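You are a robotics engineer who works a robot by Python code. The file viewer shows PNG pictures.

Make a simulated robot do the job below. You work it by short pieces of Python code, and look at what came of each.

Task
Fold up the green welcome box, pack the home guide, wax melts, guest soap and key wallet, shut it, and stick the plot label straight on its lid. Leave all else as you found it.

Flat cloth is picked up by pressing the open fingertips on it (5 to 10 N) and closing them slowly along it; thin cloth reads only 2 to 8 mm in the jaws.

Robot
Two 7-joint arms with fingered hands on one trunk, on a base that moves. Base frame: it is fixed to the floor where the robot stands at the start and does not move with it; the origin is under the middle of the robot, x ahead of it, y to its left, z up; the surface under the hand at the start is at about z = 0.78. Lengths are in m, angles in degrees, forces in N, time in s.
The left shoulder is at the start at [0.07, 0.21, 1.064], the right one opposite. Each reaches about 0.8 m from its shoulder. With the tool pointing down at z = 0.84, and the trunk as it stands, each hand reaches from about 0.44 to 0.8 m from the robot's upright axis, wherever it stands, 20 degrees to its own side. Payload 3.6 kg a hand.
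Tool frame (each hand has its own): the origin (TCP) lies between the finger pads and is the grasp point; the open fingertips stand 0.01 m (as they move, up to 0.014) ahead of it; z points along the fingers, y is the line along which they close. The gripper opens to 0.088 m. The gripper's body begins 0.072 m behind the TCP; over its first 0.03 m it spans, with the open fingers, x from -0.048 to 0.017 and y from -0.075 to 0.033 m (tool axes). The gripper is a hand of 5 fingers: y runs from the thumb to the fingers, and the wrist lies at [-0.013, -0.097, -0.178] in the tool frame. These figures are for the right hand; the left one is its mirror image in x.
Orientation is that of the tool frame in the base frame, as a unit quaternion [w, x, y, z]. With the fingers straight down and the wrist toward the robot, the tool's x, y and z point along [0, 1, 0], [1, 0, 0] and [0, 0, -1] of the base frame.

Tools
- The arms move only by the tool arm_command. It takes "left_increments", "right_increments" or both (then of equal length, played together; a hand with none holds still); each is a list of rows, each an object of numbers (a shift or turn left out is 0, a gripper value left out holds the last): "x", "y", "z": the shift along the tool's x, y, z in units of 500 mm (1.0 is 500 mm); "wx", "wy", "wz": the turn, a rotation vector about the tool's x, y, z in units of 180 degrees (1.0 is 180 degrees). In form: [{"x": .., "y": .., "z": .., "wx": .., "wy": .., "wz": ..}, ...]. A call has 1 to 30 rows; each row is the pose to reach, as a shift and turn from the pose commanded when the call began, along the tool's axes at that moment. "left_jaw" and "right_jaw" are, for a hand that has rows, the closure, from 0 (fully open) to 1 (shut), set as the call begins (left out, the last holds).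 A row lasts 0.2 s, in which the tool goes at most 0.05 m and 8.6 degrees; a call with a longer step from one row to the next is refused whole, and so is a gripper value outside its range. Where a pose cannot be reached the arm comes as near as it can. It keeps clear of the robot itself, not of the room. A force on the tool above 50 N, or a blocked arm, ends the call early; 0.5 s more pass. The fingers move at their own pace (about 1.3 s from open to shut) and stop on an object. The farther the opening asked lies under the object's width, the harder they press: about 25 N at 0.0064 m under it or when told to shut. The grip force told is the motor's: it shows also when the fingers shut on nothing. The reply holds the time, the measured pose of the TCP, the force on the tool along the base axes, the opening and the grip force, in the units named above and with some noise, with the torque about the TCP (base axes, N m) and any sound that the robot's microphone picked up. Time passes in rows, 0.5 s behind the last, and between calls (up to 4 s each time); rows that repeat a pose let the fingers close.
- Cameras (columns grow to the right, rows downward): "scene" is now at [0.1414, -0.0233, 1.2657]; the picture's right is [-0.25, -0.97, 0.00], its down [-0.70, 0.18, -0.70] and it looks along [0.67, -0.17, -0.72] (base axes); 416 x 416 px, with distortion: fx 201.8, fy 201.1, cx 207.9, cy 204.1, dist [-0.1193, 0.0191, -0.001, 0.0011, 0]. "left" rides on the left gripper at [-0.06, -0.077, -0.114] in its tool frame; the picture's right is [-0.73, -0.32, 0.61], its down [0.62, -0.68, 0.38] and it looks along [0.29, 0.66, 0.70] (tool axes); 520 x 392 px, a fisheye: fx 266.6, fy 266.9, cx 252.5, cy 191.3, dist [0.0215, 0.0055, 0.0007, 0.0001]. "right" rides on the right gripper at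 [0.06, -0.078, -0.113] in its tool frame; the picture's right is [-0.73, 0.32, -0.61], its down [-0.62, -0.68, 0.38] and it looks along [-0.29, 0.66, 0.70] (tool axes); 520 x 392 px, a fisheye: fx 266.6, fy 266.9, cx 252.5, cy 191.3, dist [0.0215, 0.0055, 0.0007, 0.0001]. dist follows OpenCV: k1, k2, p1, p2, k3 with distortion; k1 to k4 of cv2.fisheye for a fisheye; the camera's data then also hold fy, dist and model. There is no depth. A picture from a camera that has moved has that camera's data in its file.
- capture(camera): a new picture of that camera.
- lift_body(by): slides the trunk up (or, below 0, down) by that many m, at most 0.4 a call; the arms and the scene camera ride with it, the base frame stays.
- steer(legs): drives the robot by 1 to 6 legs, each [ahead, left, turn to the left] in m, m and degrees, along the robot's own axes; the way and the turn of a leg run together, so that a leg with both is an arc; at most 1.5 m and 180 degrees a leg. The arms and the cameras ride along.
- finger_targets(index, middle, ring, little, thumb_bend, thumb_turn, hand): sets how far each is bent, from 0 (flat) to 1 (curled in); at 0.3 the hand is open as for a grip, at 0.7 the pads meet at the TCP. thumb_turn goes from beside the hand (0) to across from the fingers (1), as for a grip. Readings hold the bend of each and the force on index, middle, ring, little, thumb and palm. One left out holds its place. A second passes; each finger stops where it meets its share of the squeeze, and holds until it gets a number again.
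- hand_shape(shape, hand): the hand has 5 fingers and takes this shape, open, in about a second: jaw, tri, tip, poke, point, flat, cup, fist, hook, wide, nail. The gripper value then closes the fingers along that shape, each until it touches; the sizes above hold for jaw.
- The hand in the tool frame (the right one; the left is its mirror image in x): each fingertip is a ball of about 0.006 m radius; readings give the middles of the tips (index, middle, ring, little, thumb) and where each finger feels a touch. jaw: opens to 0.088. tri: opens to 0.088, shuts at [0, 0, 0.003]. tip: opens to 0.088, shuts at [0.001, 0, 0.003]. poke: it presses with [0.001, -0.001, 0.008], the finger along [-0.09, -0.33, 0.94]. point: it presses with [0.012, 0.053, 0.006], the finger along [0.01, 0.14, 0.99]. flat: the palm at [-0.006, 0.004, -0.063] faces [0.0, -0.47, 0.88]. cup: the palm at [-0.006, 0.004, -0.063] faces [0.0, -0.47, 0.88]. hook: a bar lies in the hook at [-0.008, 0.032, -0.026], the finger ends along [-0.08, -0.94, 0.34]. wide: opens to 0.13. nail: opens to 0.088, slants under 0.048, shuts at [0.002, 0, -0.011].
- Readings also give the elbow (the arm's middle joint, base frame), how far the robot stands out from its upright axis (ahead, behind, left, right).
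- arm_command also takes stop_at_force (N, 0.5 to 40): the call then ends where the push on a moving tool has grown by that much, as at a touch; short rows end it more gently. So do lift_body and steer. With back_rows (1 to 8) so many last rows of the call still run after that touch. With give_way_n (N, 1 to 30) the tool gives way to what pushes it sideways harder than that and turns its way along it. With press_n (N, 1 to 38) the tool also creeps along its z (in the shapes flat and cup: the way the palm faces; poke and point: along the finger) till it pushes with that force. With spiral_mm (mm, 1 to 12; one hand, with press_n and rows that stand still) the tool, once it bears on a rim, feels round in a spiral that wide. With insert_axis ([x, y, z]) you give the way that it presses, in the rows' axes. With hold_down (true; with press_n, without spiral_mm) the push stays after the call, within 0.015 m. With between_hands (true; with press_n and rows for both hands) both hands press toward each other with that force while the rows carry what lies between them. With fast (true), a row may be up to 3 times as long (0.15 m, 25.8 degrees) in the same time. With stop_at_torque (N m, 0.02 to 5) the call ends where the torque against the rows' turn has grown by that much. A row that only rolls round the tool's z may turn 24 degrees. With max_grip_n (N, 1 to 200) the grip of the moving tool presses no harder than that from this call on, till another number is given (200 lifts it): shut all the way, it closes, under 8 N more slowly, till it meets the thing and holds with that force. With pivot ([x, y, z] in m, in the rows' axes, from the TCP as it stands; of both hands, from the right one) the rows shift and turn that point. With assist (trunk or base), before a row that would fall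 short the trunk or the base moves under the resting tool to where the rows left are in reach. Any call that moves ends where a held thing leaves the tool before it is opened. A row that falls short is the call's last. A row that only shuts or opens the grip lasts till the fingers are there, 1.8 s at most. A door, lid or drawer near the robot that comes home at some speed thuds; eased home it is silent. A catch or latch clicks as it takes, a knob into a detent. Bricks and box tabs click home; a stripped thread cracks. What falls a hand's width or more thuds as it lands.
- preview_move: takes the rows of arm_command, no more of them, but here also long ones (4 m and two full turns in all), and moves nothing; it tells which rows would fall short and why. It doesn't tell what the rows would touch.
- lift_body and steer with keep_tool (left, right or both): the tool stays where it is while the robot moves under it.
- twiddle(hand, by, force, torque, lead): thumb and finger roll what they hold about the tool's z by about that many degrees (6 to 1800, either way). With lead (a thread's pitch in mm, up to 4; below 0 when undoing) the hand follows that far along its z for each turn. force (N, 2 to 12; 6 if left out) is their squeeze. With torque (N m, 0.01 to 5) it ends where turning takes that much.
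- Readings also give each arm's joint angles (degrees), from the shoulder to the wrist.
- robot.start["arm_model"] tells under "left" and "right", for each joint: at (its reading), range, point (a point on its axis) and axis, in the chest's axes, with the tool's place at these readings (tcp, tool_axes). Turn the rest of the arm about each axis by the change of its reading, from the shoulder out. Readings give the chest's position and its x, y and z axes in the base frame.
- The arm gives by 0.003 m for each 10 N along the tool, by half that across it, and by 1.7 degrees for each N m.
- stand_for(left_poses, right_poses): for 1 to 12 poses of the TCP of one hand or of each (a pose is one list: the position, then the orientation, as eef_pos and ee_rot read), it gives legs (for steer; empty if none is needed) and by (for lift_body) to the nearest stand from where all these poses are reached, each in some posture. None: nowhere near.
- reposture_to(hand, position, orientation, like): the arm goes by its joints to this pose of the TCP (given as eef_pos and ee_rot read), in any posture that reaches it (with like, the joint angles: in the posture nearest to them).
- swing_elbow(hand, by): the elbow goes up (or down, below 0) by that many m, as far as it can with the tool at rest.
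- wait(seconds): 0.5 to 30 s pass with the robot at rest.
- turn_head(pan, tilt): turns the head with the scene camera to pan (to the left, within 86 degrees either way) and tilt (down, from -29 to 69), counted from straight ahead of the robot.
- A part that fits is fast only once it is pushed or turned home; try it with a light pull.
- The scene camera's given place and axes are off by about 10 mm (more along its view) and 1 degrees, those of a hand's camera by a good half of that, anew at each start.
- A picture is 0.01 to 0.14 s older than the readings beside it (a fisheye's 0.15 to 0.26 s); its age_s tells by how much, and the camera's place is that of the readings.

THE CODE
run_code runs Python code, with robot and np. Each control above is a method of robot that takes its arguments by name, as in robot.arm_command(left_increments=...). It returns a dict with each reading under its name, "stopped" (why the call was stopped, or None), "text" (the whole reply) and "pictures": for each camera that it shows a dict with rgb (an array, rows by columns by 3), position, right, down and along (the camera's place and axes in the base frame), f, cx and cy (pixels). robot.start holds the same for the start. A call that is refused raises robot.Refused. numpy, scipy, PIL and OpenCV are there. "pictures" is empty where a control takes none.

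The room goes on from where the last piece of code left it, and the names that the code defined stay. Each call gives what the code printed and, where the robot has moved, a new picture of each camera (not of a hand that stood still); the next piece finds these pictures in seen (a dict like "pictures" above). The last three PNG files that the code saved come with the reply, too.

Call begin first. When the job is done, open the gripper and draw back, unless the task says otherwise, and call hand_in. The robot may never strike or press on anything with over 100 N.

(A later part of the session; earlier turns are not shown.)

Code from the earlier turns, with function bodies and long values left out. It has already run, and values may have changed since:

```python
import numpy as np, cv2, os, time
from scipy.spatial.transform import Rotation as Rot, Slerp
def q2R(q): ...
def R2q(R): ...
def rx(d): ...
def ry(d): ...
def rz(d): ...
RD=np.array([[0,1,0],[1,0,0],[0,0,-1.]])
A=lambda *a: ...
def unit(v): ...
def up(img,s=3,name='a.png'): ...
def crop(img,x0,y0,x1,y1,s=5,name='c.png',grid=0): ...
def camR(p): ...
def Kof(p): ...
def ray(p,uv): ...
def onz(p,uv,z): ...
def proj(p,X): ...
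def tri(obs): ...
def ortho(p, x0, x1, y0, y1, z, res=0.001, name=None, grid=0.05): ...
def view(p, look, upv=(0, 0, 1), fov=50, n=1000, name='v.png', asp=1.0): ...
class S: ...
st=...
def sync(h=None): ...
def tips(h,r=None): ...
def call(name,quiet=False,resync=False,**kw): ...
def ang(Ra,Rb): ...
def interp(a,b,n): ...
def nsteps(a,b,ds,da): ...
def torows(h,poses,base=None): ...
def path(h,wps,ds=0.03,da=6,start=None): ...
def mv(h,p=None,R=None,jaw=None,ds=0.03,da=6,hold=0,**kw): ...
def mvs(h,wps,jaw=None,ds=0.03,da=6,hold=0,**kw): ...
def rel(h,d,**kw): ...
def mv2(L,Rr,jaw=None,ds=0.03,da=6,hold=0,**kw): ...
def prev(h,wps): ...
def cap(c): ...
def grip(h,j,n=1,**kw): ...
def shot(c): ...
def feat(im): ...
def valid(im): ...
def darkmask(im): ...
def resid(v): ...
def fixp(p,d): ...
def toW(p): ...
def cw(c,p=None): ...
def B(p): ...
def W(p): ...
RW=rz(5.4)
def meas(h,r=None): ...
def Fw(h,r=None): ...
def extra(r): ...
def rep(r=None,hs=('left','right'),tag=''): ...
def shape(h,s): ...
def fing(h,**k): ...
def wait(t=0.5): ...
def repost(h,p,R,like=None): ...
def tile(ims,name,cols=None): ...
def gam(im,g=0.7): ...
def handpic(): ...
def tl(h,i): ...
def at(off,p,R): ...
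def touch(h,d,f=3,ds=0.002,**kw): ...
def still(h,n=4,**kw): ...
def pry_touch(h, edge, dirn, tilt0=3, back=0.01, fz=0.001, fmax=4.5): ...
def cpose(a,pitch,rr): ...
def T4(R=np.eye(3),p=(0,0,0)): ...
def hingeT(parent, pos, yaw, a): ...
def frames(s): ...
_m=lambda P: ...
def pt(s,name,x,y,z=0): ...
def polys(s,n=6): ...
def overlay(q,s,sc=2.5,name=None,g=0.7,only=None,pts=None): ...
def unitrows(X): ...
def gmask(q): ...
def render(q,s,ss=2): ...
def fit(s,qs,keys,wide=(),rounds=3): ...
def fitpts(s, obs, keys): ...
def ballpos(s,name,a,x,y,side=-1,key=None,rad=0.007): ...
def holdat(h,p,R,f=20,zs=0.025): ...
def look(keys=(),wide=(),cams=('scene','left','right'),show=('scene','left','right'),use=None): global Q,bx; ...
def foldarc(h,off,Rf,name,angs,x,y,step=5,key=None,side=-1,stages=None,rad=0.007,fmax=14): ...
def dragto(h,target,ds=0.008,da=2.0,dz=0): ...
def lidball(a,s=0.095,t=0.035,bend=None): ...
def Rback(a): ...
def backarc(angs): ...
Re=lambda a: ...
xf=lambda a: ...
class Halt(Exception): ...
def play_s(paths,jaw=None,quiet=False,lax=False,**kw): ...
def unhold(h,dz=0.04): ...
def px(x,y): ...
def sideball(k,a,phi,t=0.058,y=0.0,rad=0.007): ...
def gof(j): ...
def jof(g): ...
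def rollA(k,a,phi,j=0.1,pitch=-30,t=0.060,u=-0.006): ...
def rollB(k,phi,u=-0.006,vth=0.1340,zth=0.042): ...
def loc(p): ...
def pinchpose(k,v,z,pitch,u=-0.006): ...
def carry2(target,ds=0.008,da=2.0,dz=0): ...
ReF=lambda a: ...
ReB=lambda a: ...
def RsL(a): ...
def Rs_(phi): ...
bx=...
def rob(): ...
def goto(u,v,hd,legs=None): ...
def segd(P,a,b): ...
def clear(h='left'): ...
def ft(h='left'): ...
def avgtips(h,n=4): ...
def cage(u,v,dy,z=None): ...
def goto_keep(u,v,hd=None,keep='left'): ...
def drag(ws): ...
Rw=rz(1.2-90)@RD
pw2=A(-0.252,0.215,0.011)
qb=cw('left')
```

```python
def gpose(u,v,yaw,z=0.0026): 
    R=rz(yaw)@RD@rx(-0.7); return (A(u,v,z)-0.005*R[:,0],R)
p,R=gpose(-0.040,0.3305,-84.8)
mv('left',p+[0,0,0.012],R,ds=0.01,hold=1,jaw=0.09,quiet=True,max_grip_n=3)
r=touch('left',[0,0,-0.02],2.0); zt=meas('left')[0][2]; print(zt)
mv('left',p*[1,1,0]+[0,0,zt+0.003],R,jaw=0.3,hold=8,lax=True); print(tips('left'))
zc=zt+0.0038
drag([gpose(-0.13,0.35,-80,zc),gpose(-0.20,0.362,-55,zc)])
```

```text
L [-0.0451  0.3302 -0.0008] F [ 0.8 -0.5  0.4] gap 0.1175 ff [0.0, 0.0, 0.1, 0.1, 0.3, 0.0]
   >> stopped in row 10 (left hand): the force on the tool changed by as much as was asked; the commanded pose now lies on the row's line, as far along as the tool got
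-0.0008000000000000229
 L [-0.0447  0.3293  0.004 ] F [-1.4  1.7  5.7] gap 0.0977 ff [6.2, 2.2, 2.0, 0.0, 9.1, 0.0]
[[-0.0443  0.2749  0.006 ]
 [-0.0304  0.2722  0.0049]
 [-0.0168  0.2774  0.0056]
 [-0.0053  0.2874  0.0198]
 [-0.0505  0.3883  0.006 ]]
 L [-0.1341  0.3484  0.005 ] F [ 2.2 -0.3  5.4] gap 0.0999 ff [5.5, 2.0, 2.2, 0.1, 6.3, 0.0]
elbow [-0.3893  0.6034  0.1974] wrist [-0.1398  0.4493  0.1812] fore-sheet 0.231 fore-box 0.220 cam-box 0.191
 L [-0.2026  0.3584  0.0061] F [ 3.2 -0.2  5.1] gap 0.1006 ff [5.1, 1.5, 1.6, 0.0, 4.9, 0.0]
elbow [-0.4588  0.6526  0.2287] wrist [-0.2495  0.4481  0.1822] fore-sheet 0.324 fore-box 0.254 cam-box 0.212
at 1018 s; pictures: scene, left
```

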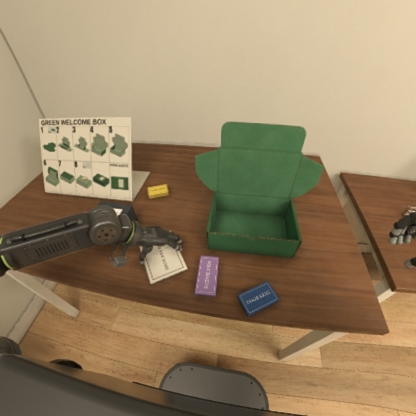

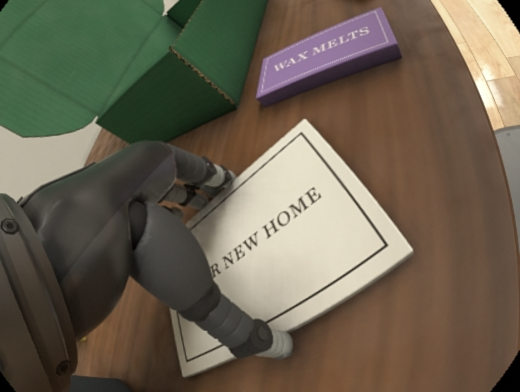

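```python
goto_keep(-0.85,0.16); rep(hs=['left'])
zc=0.0048
ok=drag([gpose(-0.245,0.362,-25,zc),gpose(-0.275,0.362,0,zc)])
qb=cw('left'); ortho(qb,-0.40,-0.18,0.22,0.46,0.006,0.0003,'g2.png',grid=0.02); print(qb['position'])
```

```text
robot (array([-0.8504,  0.1603]), -0.3000000000000007)
 L [-0.2046  0.3575  0.0052] F [-3.5  0.9  8. ] gap 0.0982 ff [4.5, 2.2, 1.0, 0.1, 7.5, 0.0]
 L [-0.247   0.3573  0.0077] F [2.8 0.6 5.5] gap 0.0959 ff [2.4, 1.2, 0.0, 0.1, 3.7, 0.0]
elbow [-0.5755  0.5721  0.1974] wrist [-0.3312  0.4107  0.1846] fore-sheet 0.406 fore-box 0.269 cam-box 0.216
 L [-0.2737  0.3579  0.0089] F [2.6 1.1 9.3] gap 0.0914 ff [2.6, 1.9, 0.1, 0.0, 8.0, 0.0]
elbow [-0.5856  0.5693  0.1846] wrist [-0.3722  0.3707  0.1861] fore-sheet 0.455 fore-box 0.276 cam-box 0.210
[-0.3543  0.2903  0.1241]
at 1029 s; pictures: scene, right, left, g2.png
```

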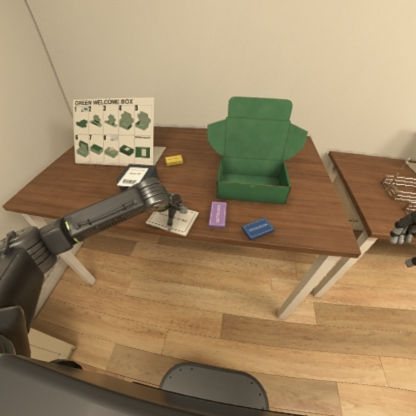

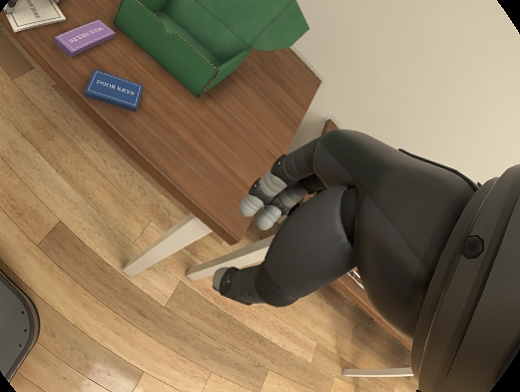

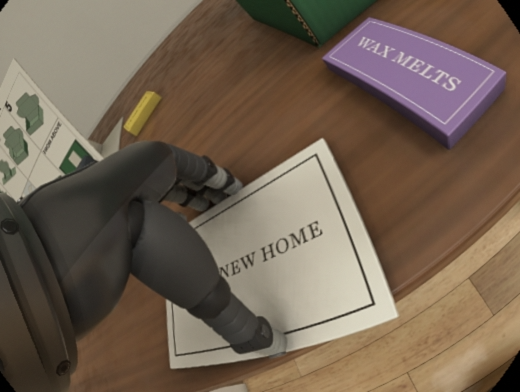

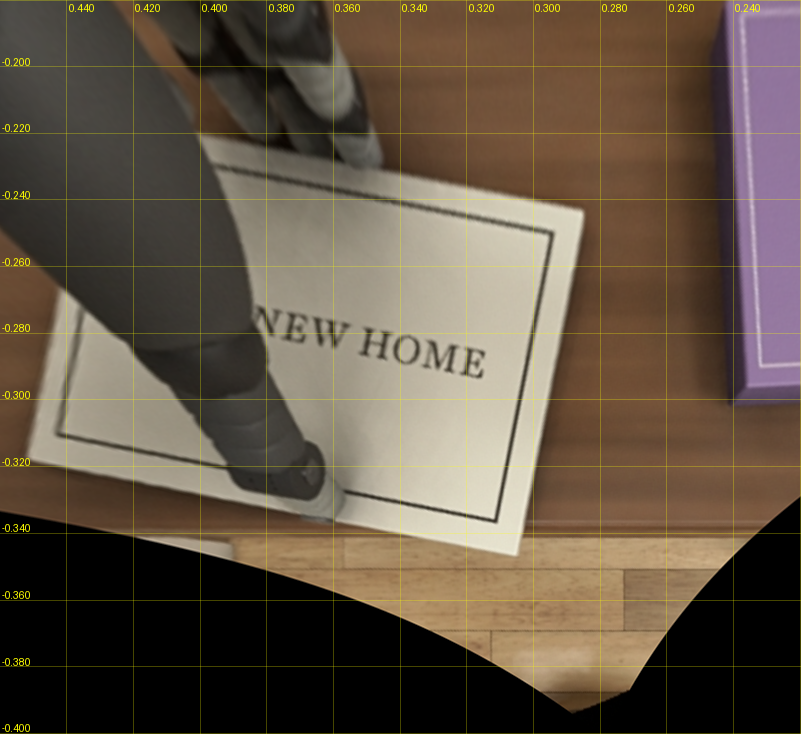

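```python
sync('left'); rel('left',[0,0,0.02],ds=0.005,jaw=0.07,hold=2,lax=True,quiet=True); sync('left')
p,R=gpose(-0.2805,0.3685,-11,0.02); mv('left',p,R,ds=0.01,hold=2,lax=True)
qb=cw('left'); ortho(qb,-0.40,-0.18,0.24,0.48,0.006,0.0003,'g2.png',grid=0.02); print(tips('left'))
```

```text
!! off left [-0.0027 -0.0007 -0.0048] 0.4
 L [-0.2764  0.3572  0.0241] F [-0.5 -1.  -0.7] gap 0.1129 ff [0.1, 0.1, 0.0, 0.1, 0.0, 0.1]
 L [-0.281   0.3648  0.0206] F [0.4 0.1 0.2] gap 0.1129 ff [0.1, 0.0, 0.1, 0.0, 0.0, 0.0]
[[-0.2168  0.3472  0.0278]
 [-0.2142  0.362   0.0283]
 [-0.2118  0.3753  0.0315]
 [-0.2133  0.3897  0.05  ]
 [-0.3476  0.377   0.029 ]]
at 1032 s; pictures: scene, left, g2.png
```

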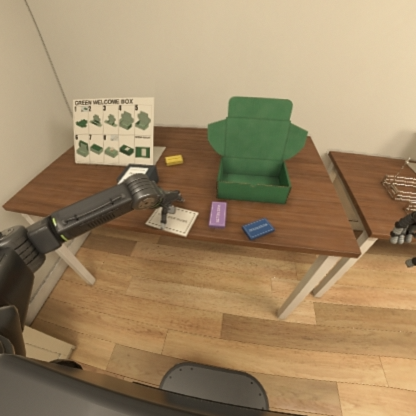

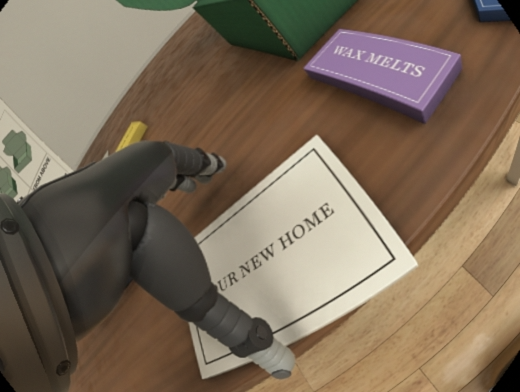

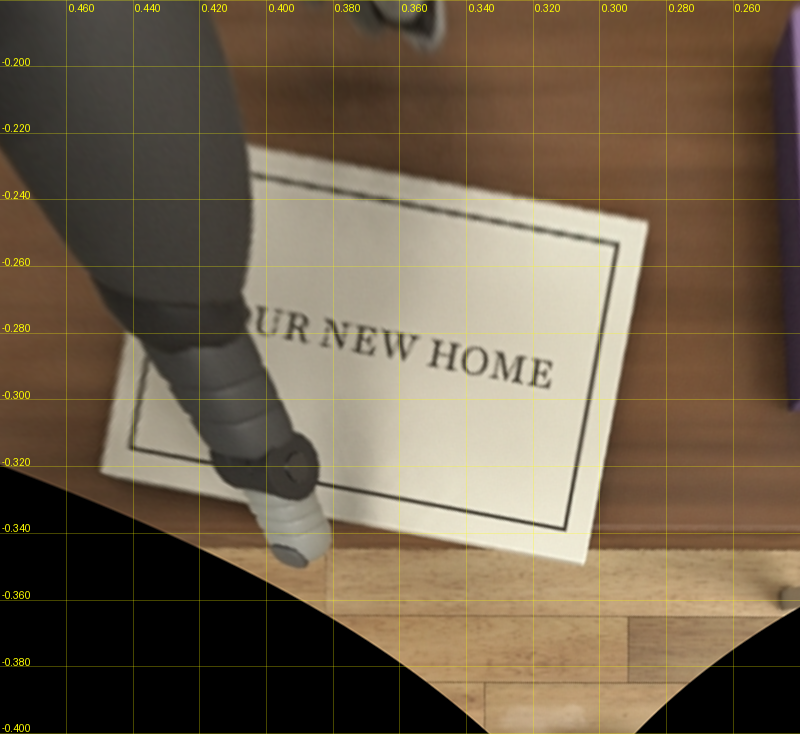

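```python
p,R=gpose(-0.284,0.372,-10.7,0.01); mv('left',p,R,ds=0.01,hold=1,quiet=True)
r=touch('left',[0,0,-0.015],1.5); zt=meas('left')[0][2]+0.0003; print(tips('left'))
mv('left',*gpose(-0.305,0.368,-2,zt),ds=0.003,da=1.5,lax=True)
mv('left',*gpose(-0.320,0.366,0,zt),ds=0.003,da=1.5,hold=1,lax=True); print(tips('left'))
qb=cw('left'); ortho(qb,-0.42,-0.20,0.24,0.48,0.006,0.0003,'g2.png',grid=0.02); print(qb['position'])
```

```text
L [-0.2846  0.3663 -0.0027] F [-0.5 -0.2 -0.4] gap 0.1226 ff [0.1, 0.1, 0.1, 0.1, 0.0, 0.0]
   >> stopped in row 8 (left hand): the force on the tool changed by as much as was asked; the commanded pose now lies on the row's line, as far along as the tool got
[[-0.218   0.3473  0.0087]
 [-0.2177  0.3635  0.005 ]
 [-0.2153  0.3769  0.0082]
 [-0.2169  0.3913  0.0268]
 [-0.3512  0.3786  0.0056]]
 L [-0.3042  0.3637 -0.0028] F [ 0.5 -1.   0.4] gap 0.1219 ff [0.0, 0.2, 0.3, 0.1, 0.0, 0.1]
 L [-0.3195  0.3625 -0.0034] F [0.5 0.4 0.3] gap 0.1219 ff [0.1, 0.1, 0.2, 0.0, 0.1, 0.1]
[[-0.2544  0.3581  0.0056]
 [-0.2534  0.3725  0.0044]
 [-0.2527  0.386   0.0088]
 [-0.2579  0.3998  0.0262]
 [-0.3872  0.3617  0.0049]]
[-0.398   0.2966  0.1124]
at 1041 s; pictures: scene, left, g2.png
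```

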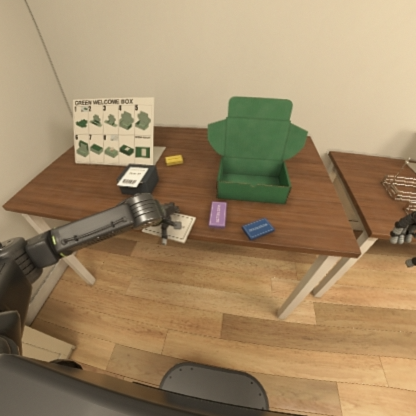

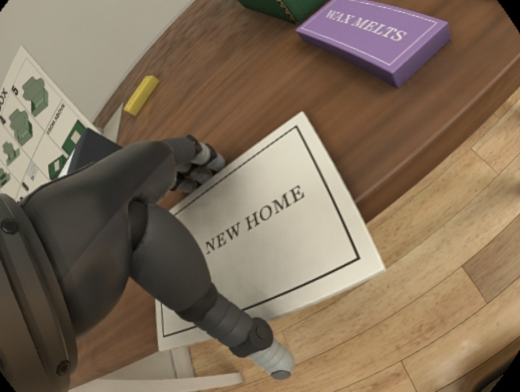

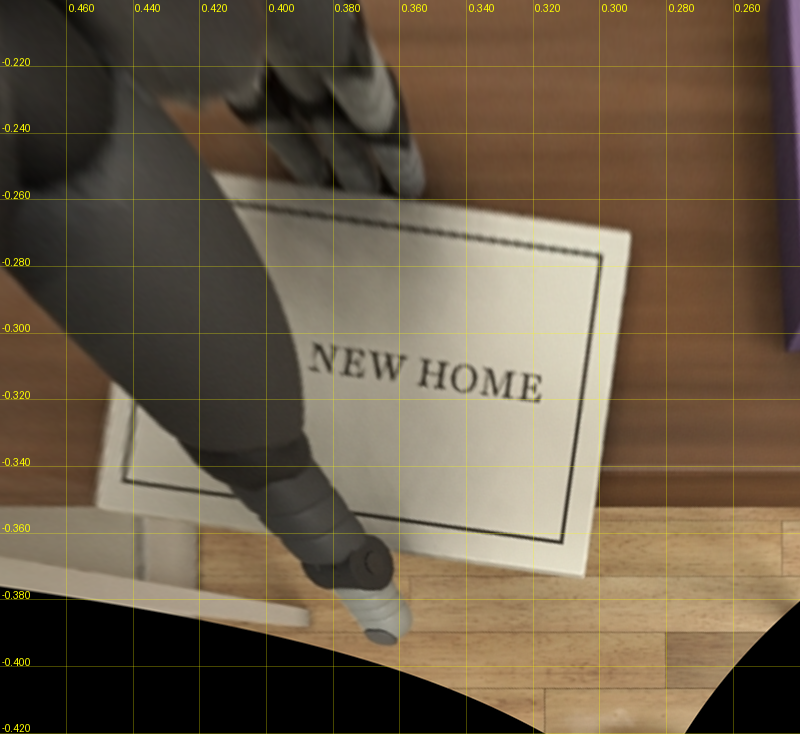

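```python
mv('left',*gpose(-0.314,0.378,0,zt),ds=0.004,lax=True,quiet=True)
mv('left',*gpose(-0.328,0.378,0,zt),ds=0.002,hold=1,lax=True)
mv('left',*gpose(-0.324,0.378,0,zt),ds=0.002,lax=True,quiet=True)
mv('left',*gpose(-0.324,0.378,0,0.05),ds=0.01,hold=1,lax=True)
qb=cw('left'); ortho(qb,-0.42,-0.20,0.24,0.48,0.006,0.0003,'g2.png',grid=0.02); print(qb['position'])
```

```text
L [-0.3262  0.3756 -0.0018] F [-0.1  0.2 -0.3] gap 0.1219 ff [0.0, 0.2, 0.2, 0.0, 0.0, 0.1]
 L [-0.3252  0.3727  0.0518] F [0.4 0.8 0.4] gap 0.1219 ff [0.0, 0.0, 0.0, 0.0, 0.0, 0.0]
[-0.4043  0.3072  0.1665]
at 1047 s; pictures: scene, left, g2.png
```

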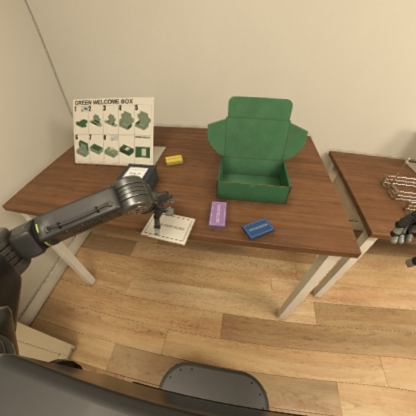

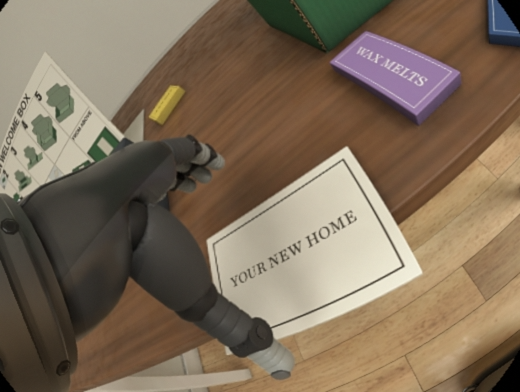

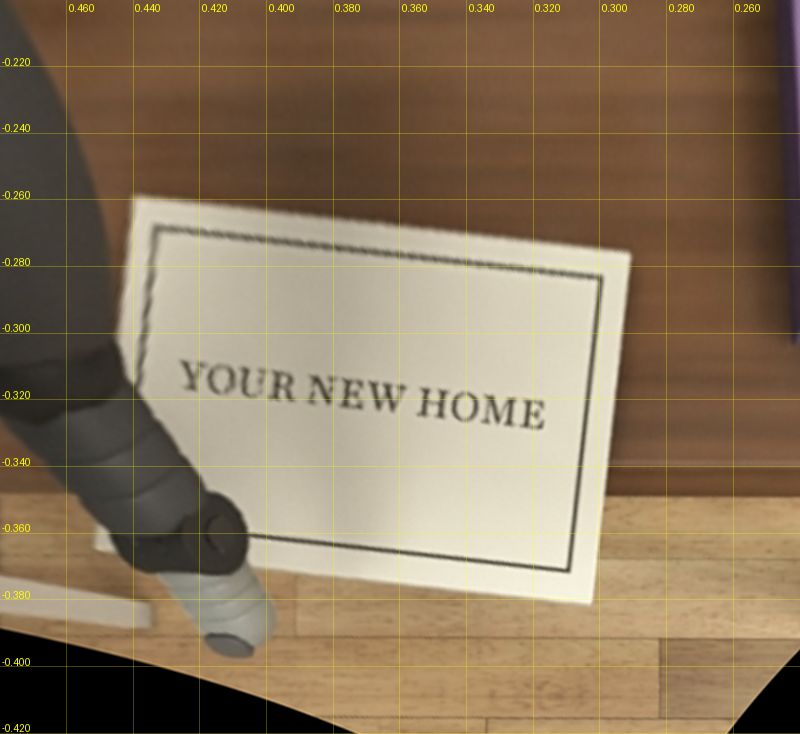

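```python
mv('left',A(-0.36,0.38,0.09),RD,quiet=True); shape('left','jaw'); grip('left',0.62,2,quiet=True)
goto(-0.98,0.17,rob()[1]); rep()
gy=-6.4; Rh=rz(gy)@ry(-88)@RD; fw=rz(gy)[:,0]; ge=A(-0.373,0.377,0.003)
ph=ge+0.016*fw-0.004*Rh[:,0]; print(ph)
for dz in (0,):
    print(prev('left',[(ph-0.07*fw+[0,0,0.03],Rh),(ph-0.06*fw,Rh),(ph,Rh),(ph+[0,0,0.1],Rh)]))
r=robot.stand_for(left_poses=[B(p).tolist()+R2q(RW@Rh) for p in (ph-0.06*fw,ph,ph+[0,0,0.1])]); print(r['text'])
```

```text
robot (array([-0.9804,  0.1701]), -0.40000000000000036)
 L [-0.4909  0.3917  0.09  ] F [-0.3  0.1 -0.1] gap 0.0337 ff [0.0, 0.0, 0.1, 0.0, 0.0, 0.1]
 R [-0.6155 -0.1329  0.2239] F [-0.3  0.2  0.2] gap 0.0343 ff [0.1, 0.0, 0.0, 0.1, 0.1, 0.0]
[-0.3575  0.3712  0.003 ]
every row is in reach
legs: []
by: -0.1
at 1052 s; pictures: scene, right, left
```

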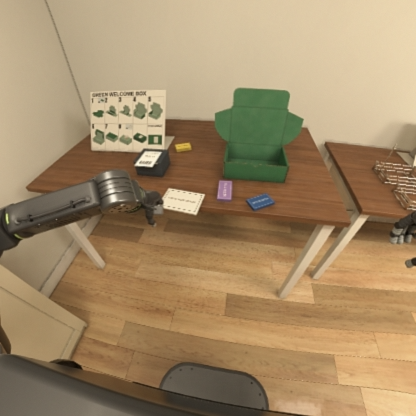

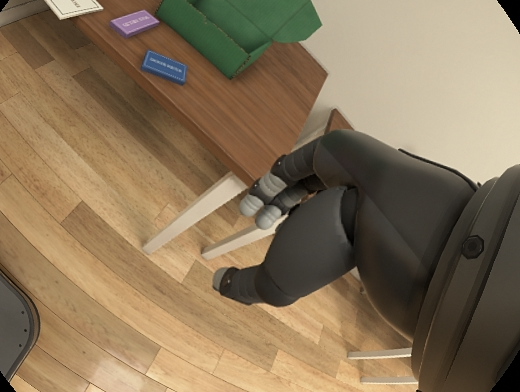

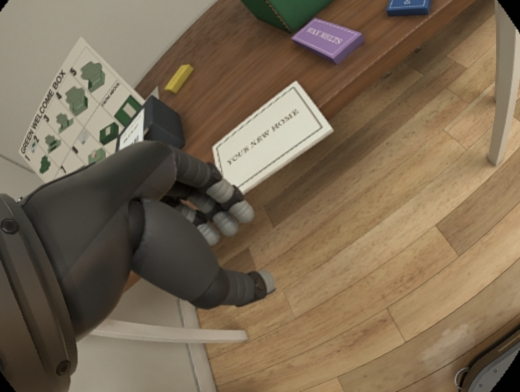

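```python
call('lift_body',by=-0.10,resync=True); rep()
mv('left',ph-0.075*fw,Rh,hold=2); clear('left'); print(tips('left'))
qb=cw('left'); up(gam(qb['rgb']),2.2,'a.png')
G=np.array([[-0.381,0.303,0],[-0.3645,0.451,0],[-0.276,0.291,0],[-0.259,0.440,0]]); print(proj(qb,G)*2.2,proj(qb,G+[0,0,0.006])*2.2)
```

```text
L [-0.4904  0.391  -0.0091] F [-0.8  0.2  0. ] gap 0.0337 ff [0.0, 0.1, 0.0, 0.0, 0.1, 0.0]
 R [-0.6151 -0.1351  0.1248] F [ 0.   0.1 -0.4] gap 0.0343 ff [0.1, 0.0, 0.1, 0.1, 0.0, 0.0]
 L [-0.4315  0.3787  0.0015] F [-0.4 -0.3  0.1] gap 0.0337 ff [0.0, 0.0, 0.0, 0.0, 0.0, 0.0]
elbow [-0.79    0.6064  0.0365] wrist [-0.6102  0.4123 -0.089 ] fore-sheet 0.636 fore-box 0.495 cam-box 0.416
[[-0.4285  0.3726  0.0245]
 [-0.4266  0.3869  0.0232]
 [-0.4284  0.401   0.0246]
 [-0.4363  0.4157  0.0274]
 [-0.4297  0.3785 -0.0223]]
[[819.3121 454.0661]
 [488.7714 680.6954]
 [866.7245 525.2884]
 [623.4426 685.8878]] [[808.8653 440.3721]
 [484.4913 667.2135]
 [859.7399 515.4908]
 [619.2156 676.1322]]
at 1058 s; pictures: scene, right, left, a.png
```

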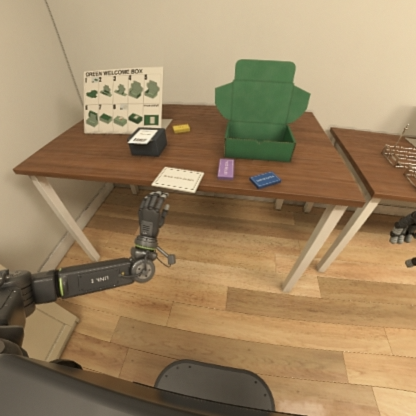

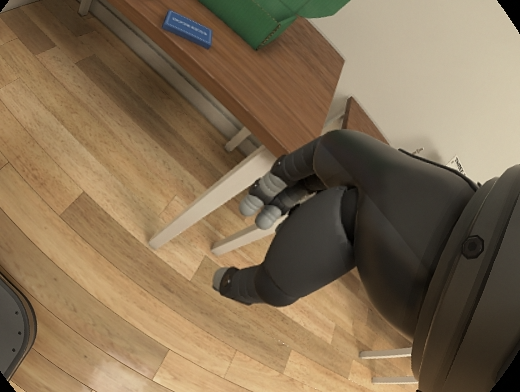

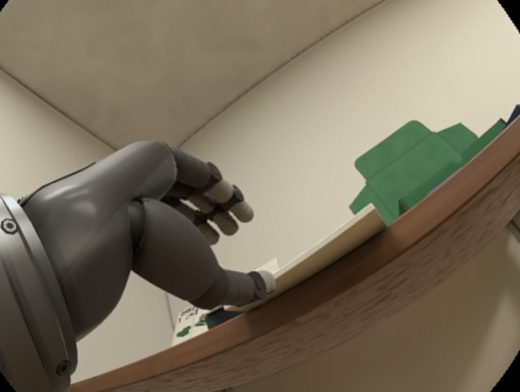

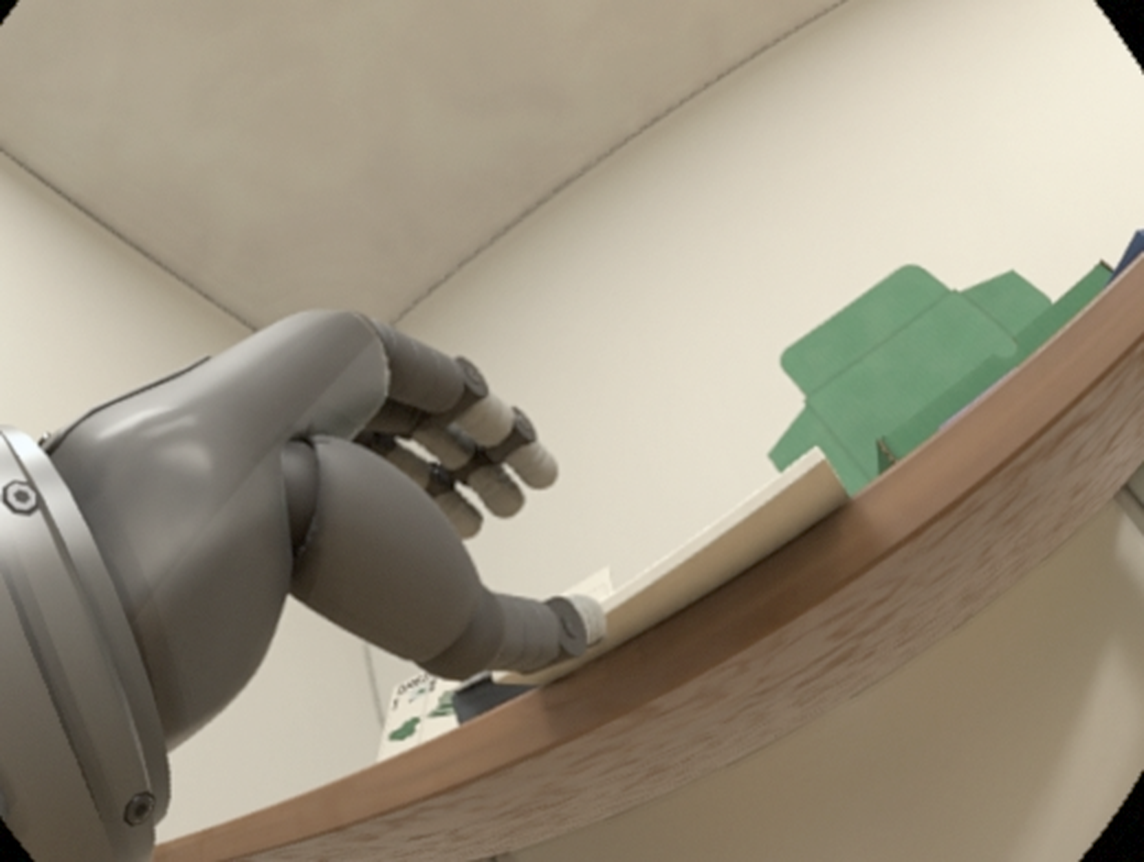

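```python
shape('left','tri'); grip('left',0.66,3,max_grip_n=200); print(ft())
mv('left',ph+[0,0,0.0005],Rh,ds=0.008,hold=2); print(tips('left'))
```

```text
L [-0.4314  0.3786  0.0015] F [ 0.1 -0.7  0.1] gap 0.028 ff [0.1, 0.1, 0.0, 0.0, 0.0, 0.0]
[[-0.0076  0.0205  0.0043]
 [ 0.0086  0.0201  0.003 ]
 [ 0.0211 -0.0059 -0.0465]
 [ 0.0314 -0.0069 -0.0525]
 [ 0.0002 -0.0202  0.0022]]
 L [-0.3574  0.37    0.0031] F [0.4 0.2 0.9] gap 0.0285 ff [0.0, 0.0, 0.1, 0.0, 0.1, 0.1]
[[-0.3533  0.3619  0.0234]
 [-0.3525  0.3778  0.0239]
 [-0.4014  0.3962 -0.0012]
 [-0.4062  0.4071 -0.002 ]
 [-0.3558  0.37   -0.0172]]
at 1063 s; pictures: scene, left
```

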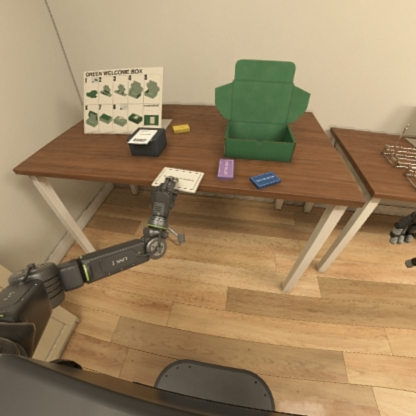

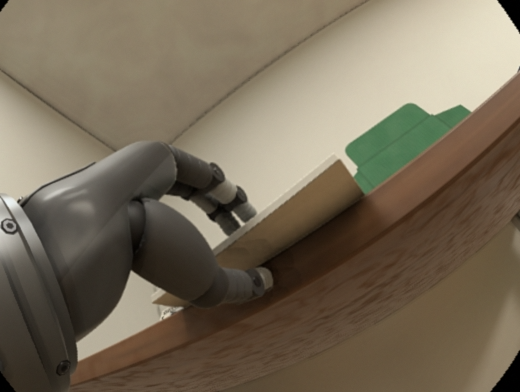

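```python
ph=ge+0.016*fw+[0,0,0.0008]
mv('left',ph,Rh,ds=0.004,hold=1,quiet=True)
grip('left',1.0,5); print(tips('left'),st.r.get('left_touch'))
rel('left',[0,0,0.02],ds=0.004,hold=3); print(st.r.get('left_mean force'),st.r['left_wrist_torque'],st.r.get('left_touch'))
qb=cw('left'); up(gam(qb['rgb']),2.2,'a.png'); qs=cw('scene'); view(qs,ph,fov=35,n=800,asp=0.7,name='v.png')
```

```text
L [-0.3568  0.3739  0.0035] F [0.1 0.8 2. ] gap 0.0 ff [14.2, 11.7, 0.0, 0.0, 23.4, 0.0]
[[-0.3532  0.3654  0.0083]
 [-0.3534  0.3797  0.0081]
 [-0.4071  0.4016 -0.0008]
 [-0.4107  0.4111 -0.0008]
 [-0.3545  0.3735 -0.0031]] [[-0.0076, 0.002, 0.0044], [0.0072, 0.0012, 0.0037], None, None, [-0.0002, -0.004, 0.0021]]
 L [-0.3566  0.3754  0.024 ] F [ 0.3  0.9 -0.9] gap 0.0 ff [12.6, 11.9, 0.1, 0.0, 25.2, 0.1]
[0.22, 0.01, -0.86] [-0.03, 0.02, 0.0] [[-0.0085, 0.0024, 0.004], [0.0073, 0.0029, 0.0029], None, None, [0.0003, -0.0042, 0.0024]]
at 1068 s; pictures: scene, left, a.png, v.png
```

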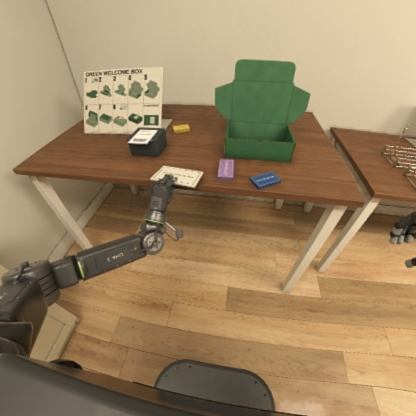

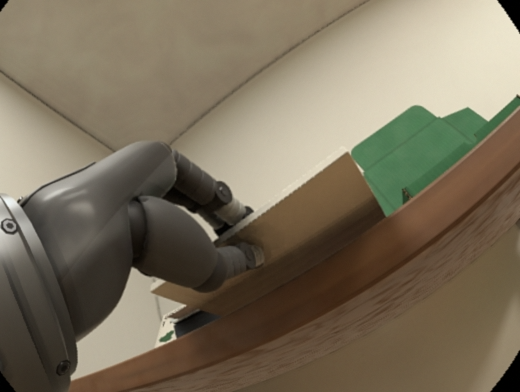

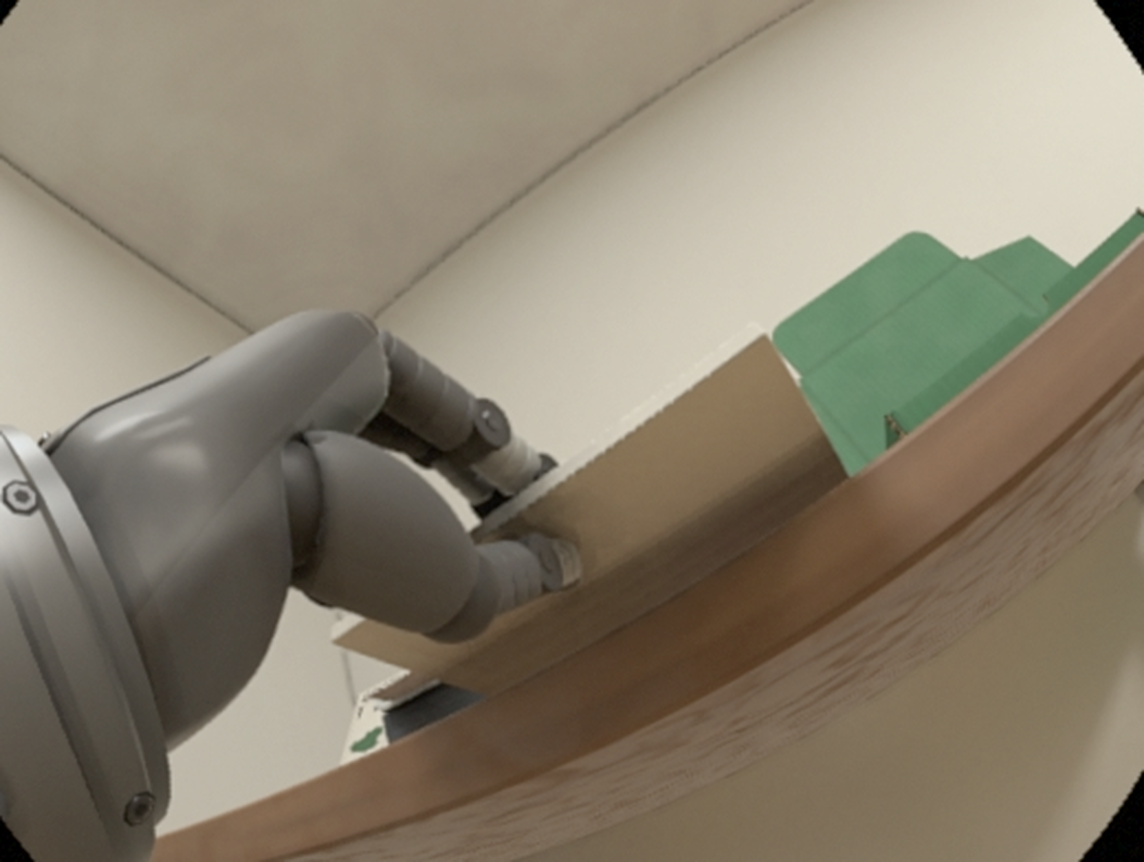

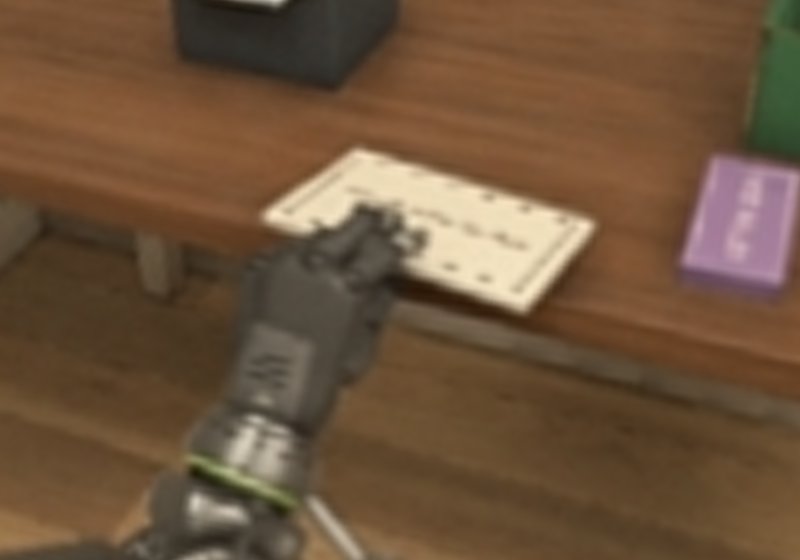

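```python
mvs('left',[(A(-0.35,0.375,0.06),rz(gy)@ry(-75)@RD),(A(-0.35,0.36,0.12),rz(0)@ry(-50)@RD)],ds=0.008,da=3,hold=3); clear('left')
print(st.r.get('left_mean force'),st.r.get('left_touch'))
qb=cw('left'); up(gam(qb['rgb']),2.2,'a.png'); qs=cw('scene'); view(qs,meas('left')[0],fov=35,n=800,asp=0.7,name='v.png')
```

```text
L [-0.3497  0.3585  0.1191] F [-0.3  0.  -0.6] gap 0.0 ff [12.9, 10.6, 0.0, 0.0, 24.1, 0.1]
elbow [-0.7208  0.6064  0.114 ] wrist [-0.5482  0.3725  0.1598] fore-sheet 0.601 fore-box 0.423 cam-box 0.341
[0.03, -0.3, -0.63] [[-0.0057, 0.0012, 0.0031], [0.008, 0.0023, 0.0029], None, None, [0.0001, -0.0045, 0.0009]]
at 1072 s; pictures: scene, left, a.png, v.png
```

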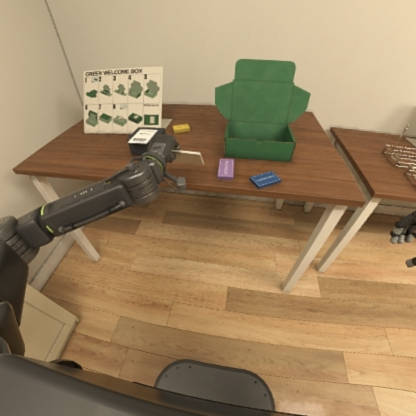

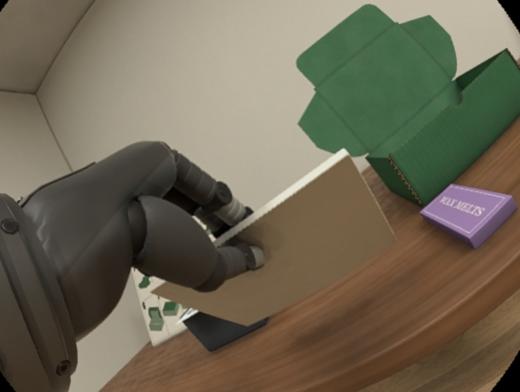

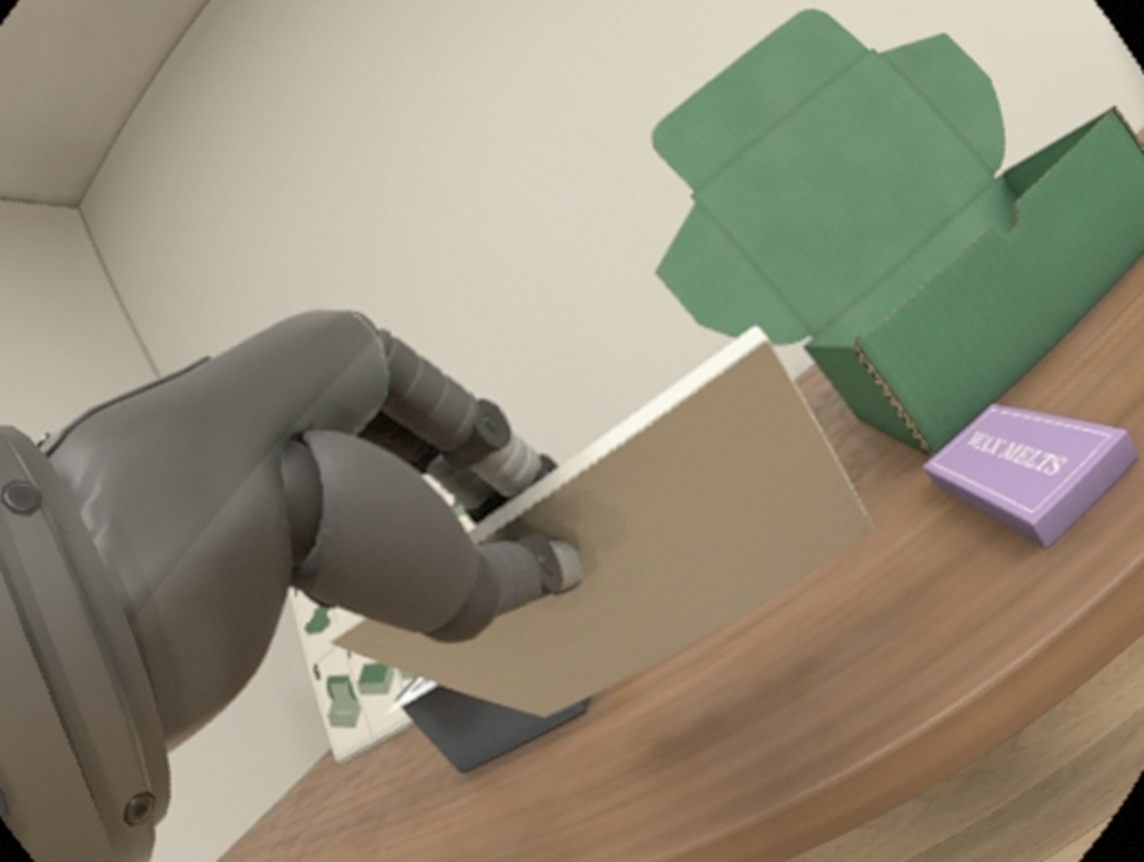

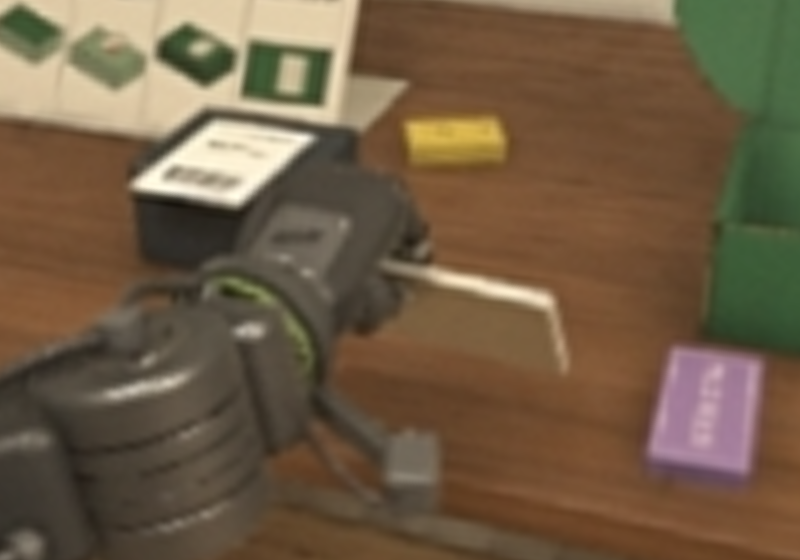

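```python
from scipy.optimize import least_squares
def pnp_tool(q,h,model,uv,x0):
    p,R=meas(h)
    def X(x): return Rot.from_rotvec(x[3:]).apply(model)+x[:3]
    f=lambda x:(proj(q,p+X(x)@R.T)-uv).ravel()
    s=least_squares(f,x0); return s.x,X(s.x),s.fun
model=np.array([[-0.074,0,0],[-0.074,0,0.105],[0.074,0,0.105],[0.074,0,0]])
uv=(np.array([[767,340],[873,528],[547,717],[332,643]])+0.5)/2.2-0.5
x,GX,res=pnp_tool(qb,'left',model,uv,A(0,-0.003,-0.016,0.2,0,0)); print(x[:3],np.degrees(x[3:]),GX,res)
call('lift_body',by=0.12,resync=True); rep()
```

```text
[-0.0018  0.0012 -0.0149] [9.2105 2.7449 1.6314] [[-0.0757 -0.0012 -0.0115]
 [-0.0705 -0.0179  0.092 ]
 [ 0.0773 -0.0132  0.0853]
 [ 0.072   0.0036 -0.0182]] [-0.0109 -0.3219 -0.1258  0.4697  0.0162 -0.3845  0.1183  0.2946]
 L [-0.3482  0.3595  0.2383] F [ 1.   0.1 -0.1] gap 0.0 ff [13.3, 11.1, 0.0, 0.1, 24.9, 0.0]
 R [-0.6153 -0.1349  0.2421] F [0.5 0.2 0.8] gap 0.0343 ff [0.0, 0.1, 0.0, 0.0, 0.0, 0.0]
at 1074 s; pictures: scene, right, left
```

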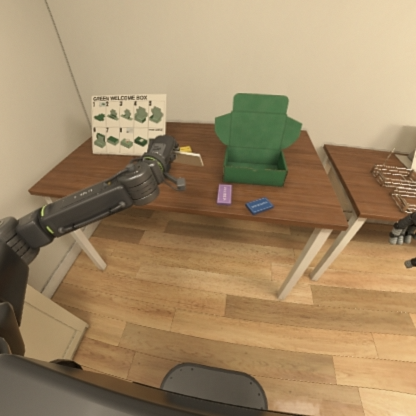

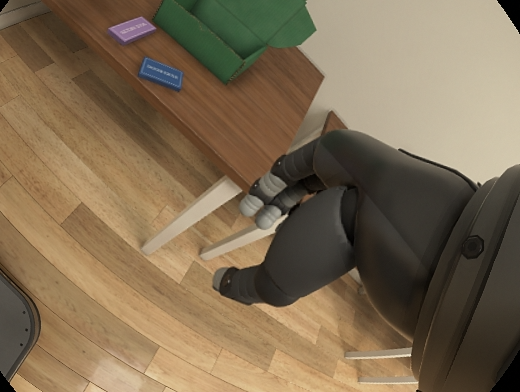

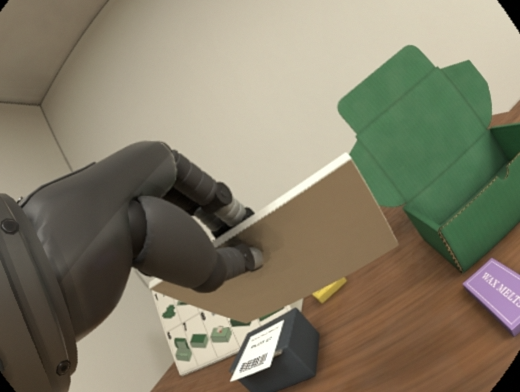

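```python
mv('left',A(-0.45,0.30,0.21),ry(-30)@RD,ds=0.015,da=4,quiet=True)
goto(-0.70,0.03,rob()[1]); call('turn_head',pan=5,tilt=42); rep(); clear('left')
look(keys=('u','v','yaw','lid'),use=('scene','right'),show=('scene','right','left')); print(bx)
```

```text
robot (array([-0.6984,  0.0299]), -0.6000000000000005)
 L [-0.1673  0.1565  0.211 ] F [ 0.1 -1.2 -1.1] gap 0.0 ff [13.7, 11.3, 0.0, 0.0, 25.2, 0.1]
 R [-0.3333 -0.2749  0.2432] F [-0.2  0.2  0. ] gap 0.0343 ff [0.0, 0.1, 0.1, 0.1, 0.0, 0.1]
elbow [-0.4027  0.4541  0.3546] wrist [-0.3407  0.1698  0.316 ] fore-sheet 0.528 fore-box 0.300 cam-box 0.235
fit 2539 {'u': -0.0712, 'v': 0.11, 'yaw': 0.9, 'lid': 0.2}
{'u': -0.07125, 'v': 0.11, 'yaw': 0.9375, 'front': 88.78147395773718, 'back': 87.0, 'eFL': 90, 'eFR': 90, 'eBL': 90, 'eBR': 90, 'sL': 90, 'sR': 90, 'iL': 180, 'iR': 180, 'lid': 0.25, 'dL': 0, 'dR': 4.0, 'tuck': 0, 'pitch': 0, 'roll': 0, 'z': 0}
at 1080 s; pictures: scene, right, left, o_scene.png, o_right.png, o_left.png
```

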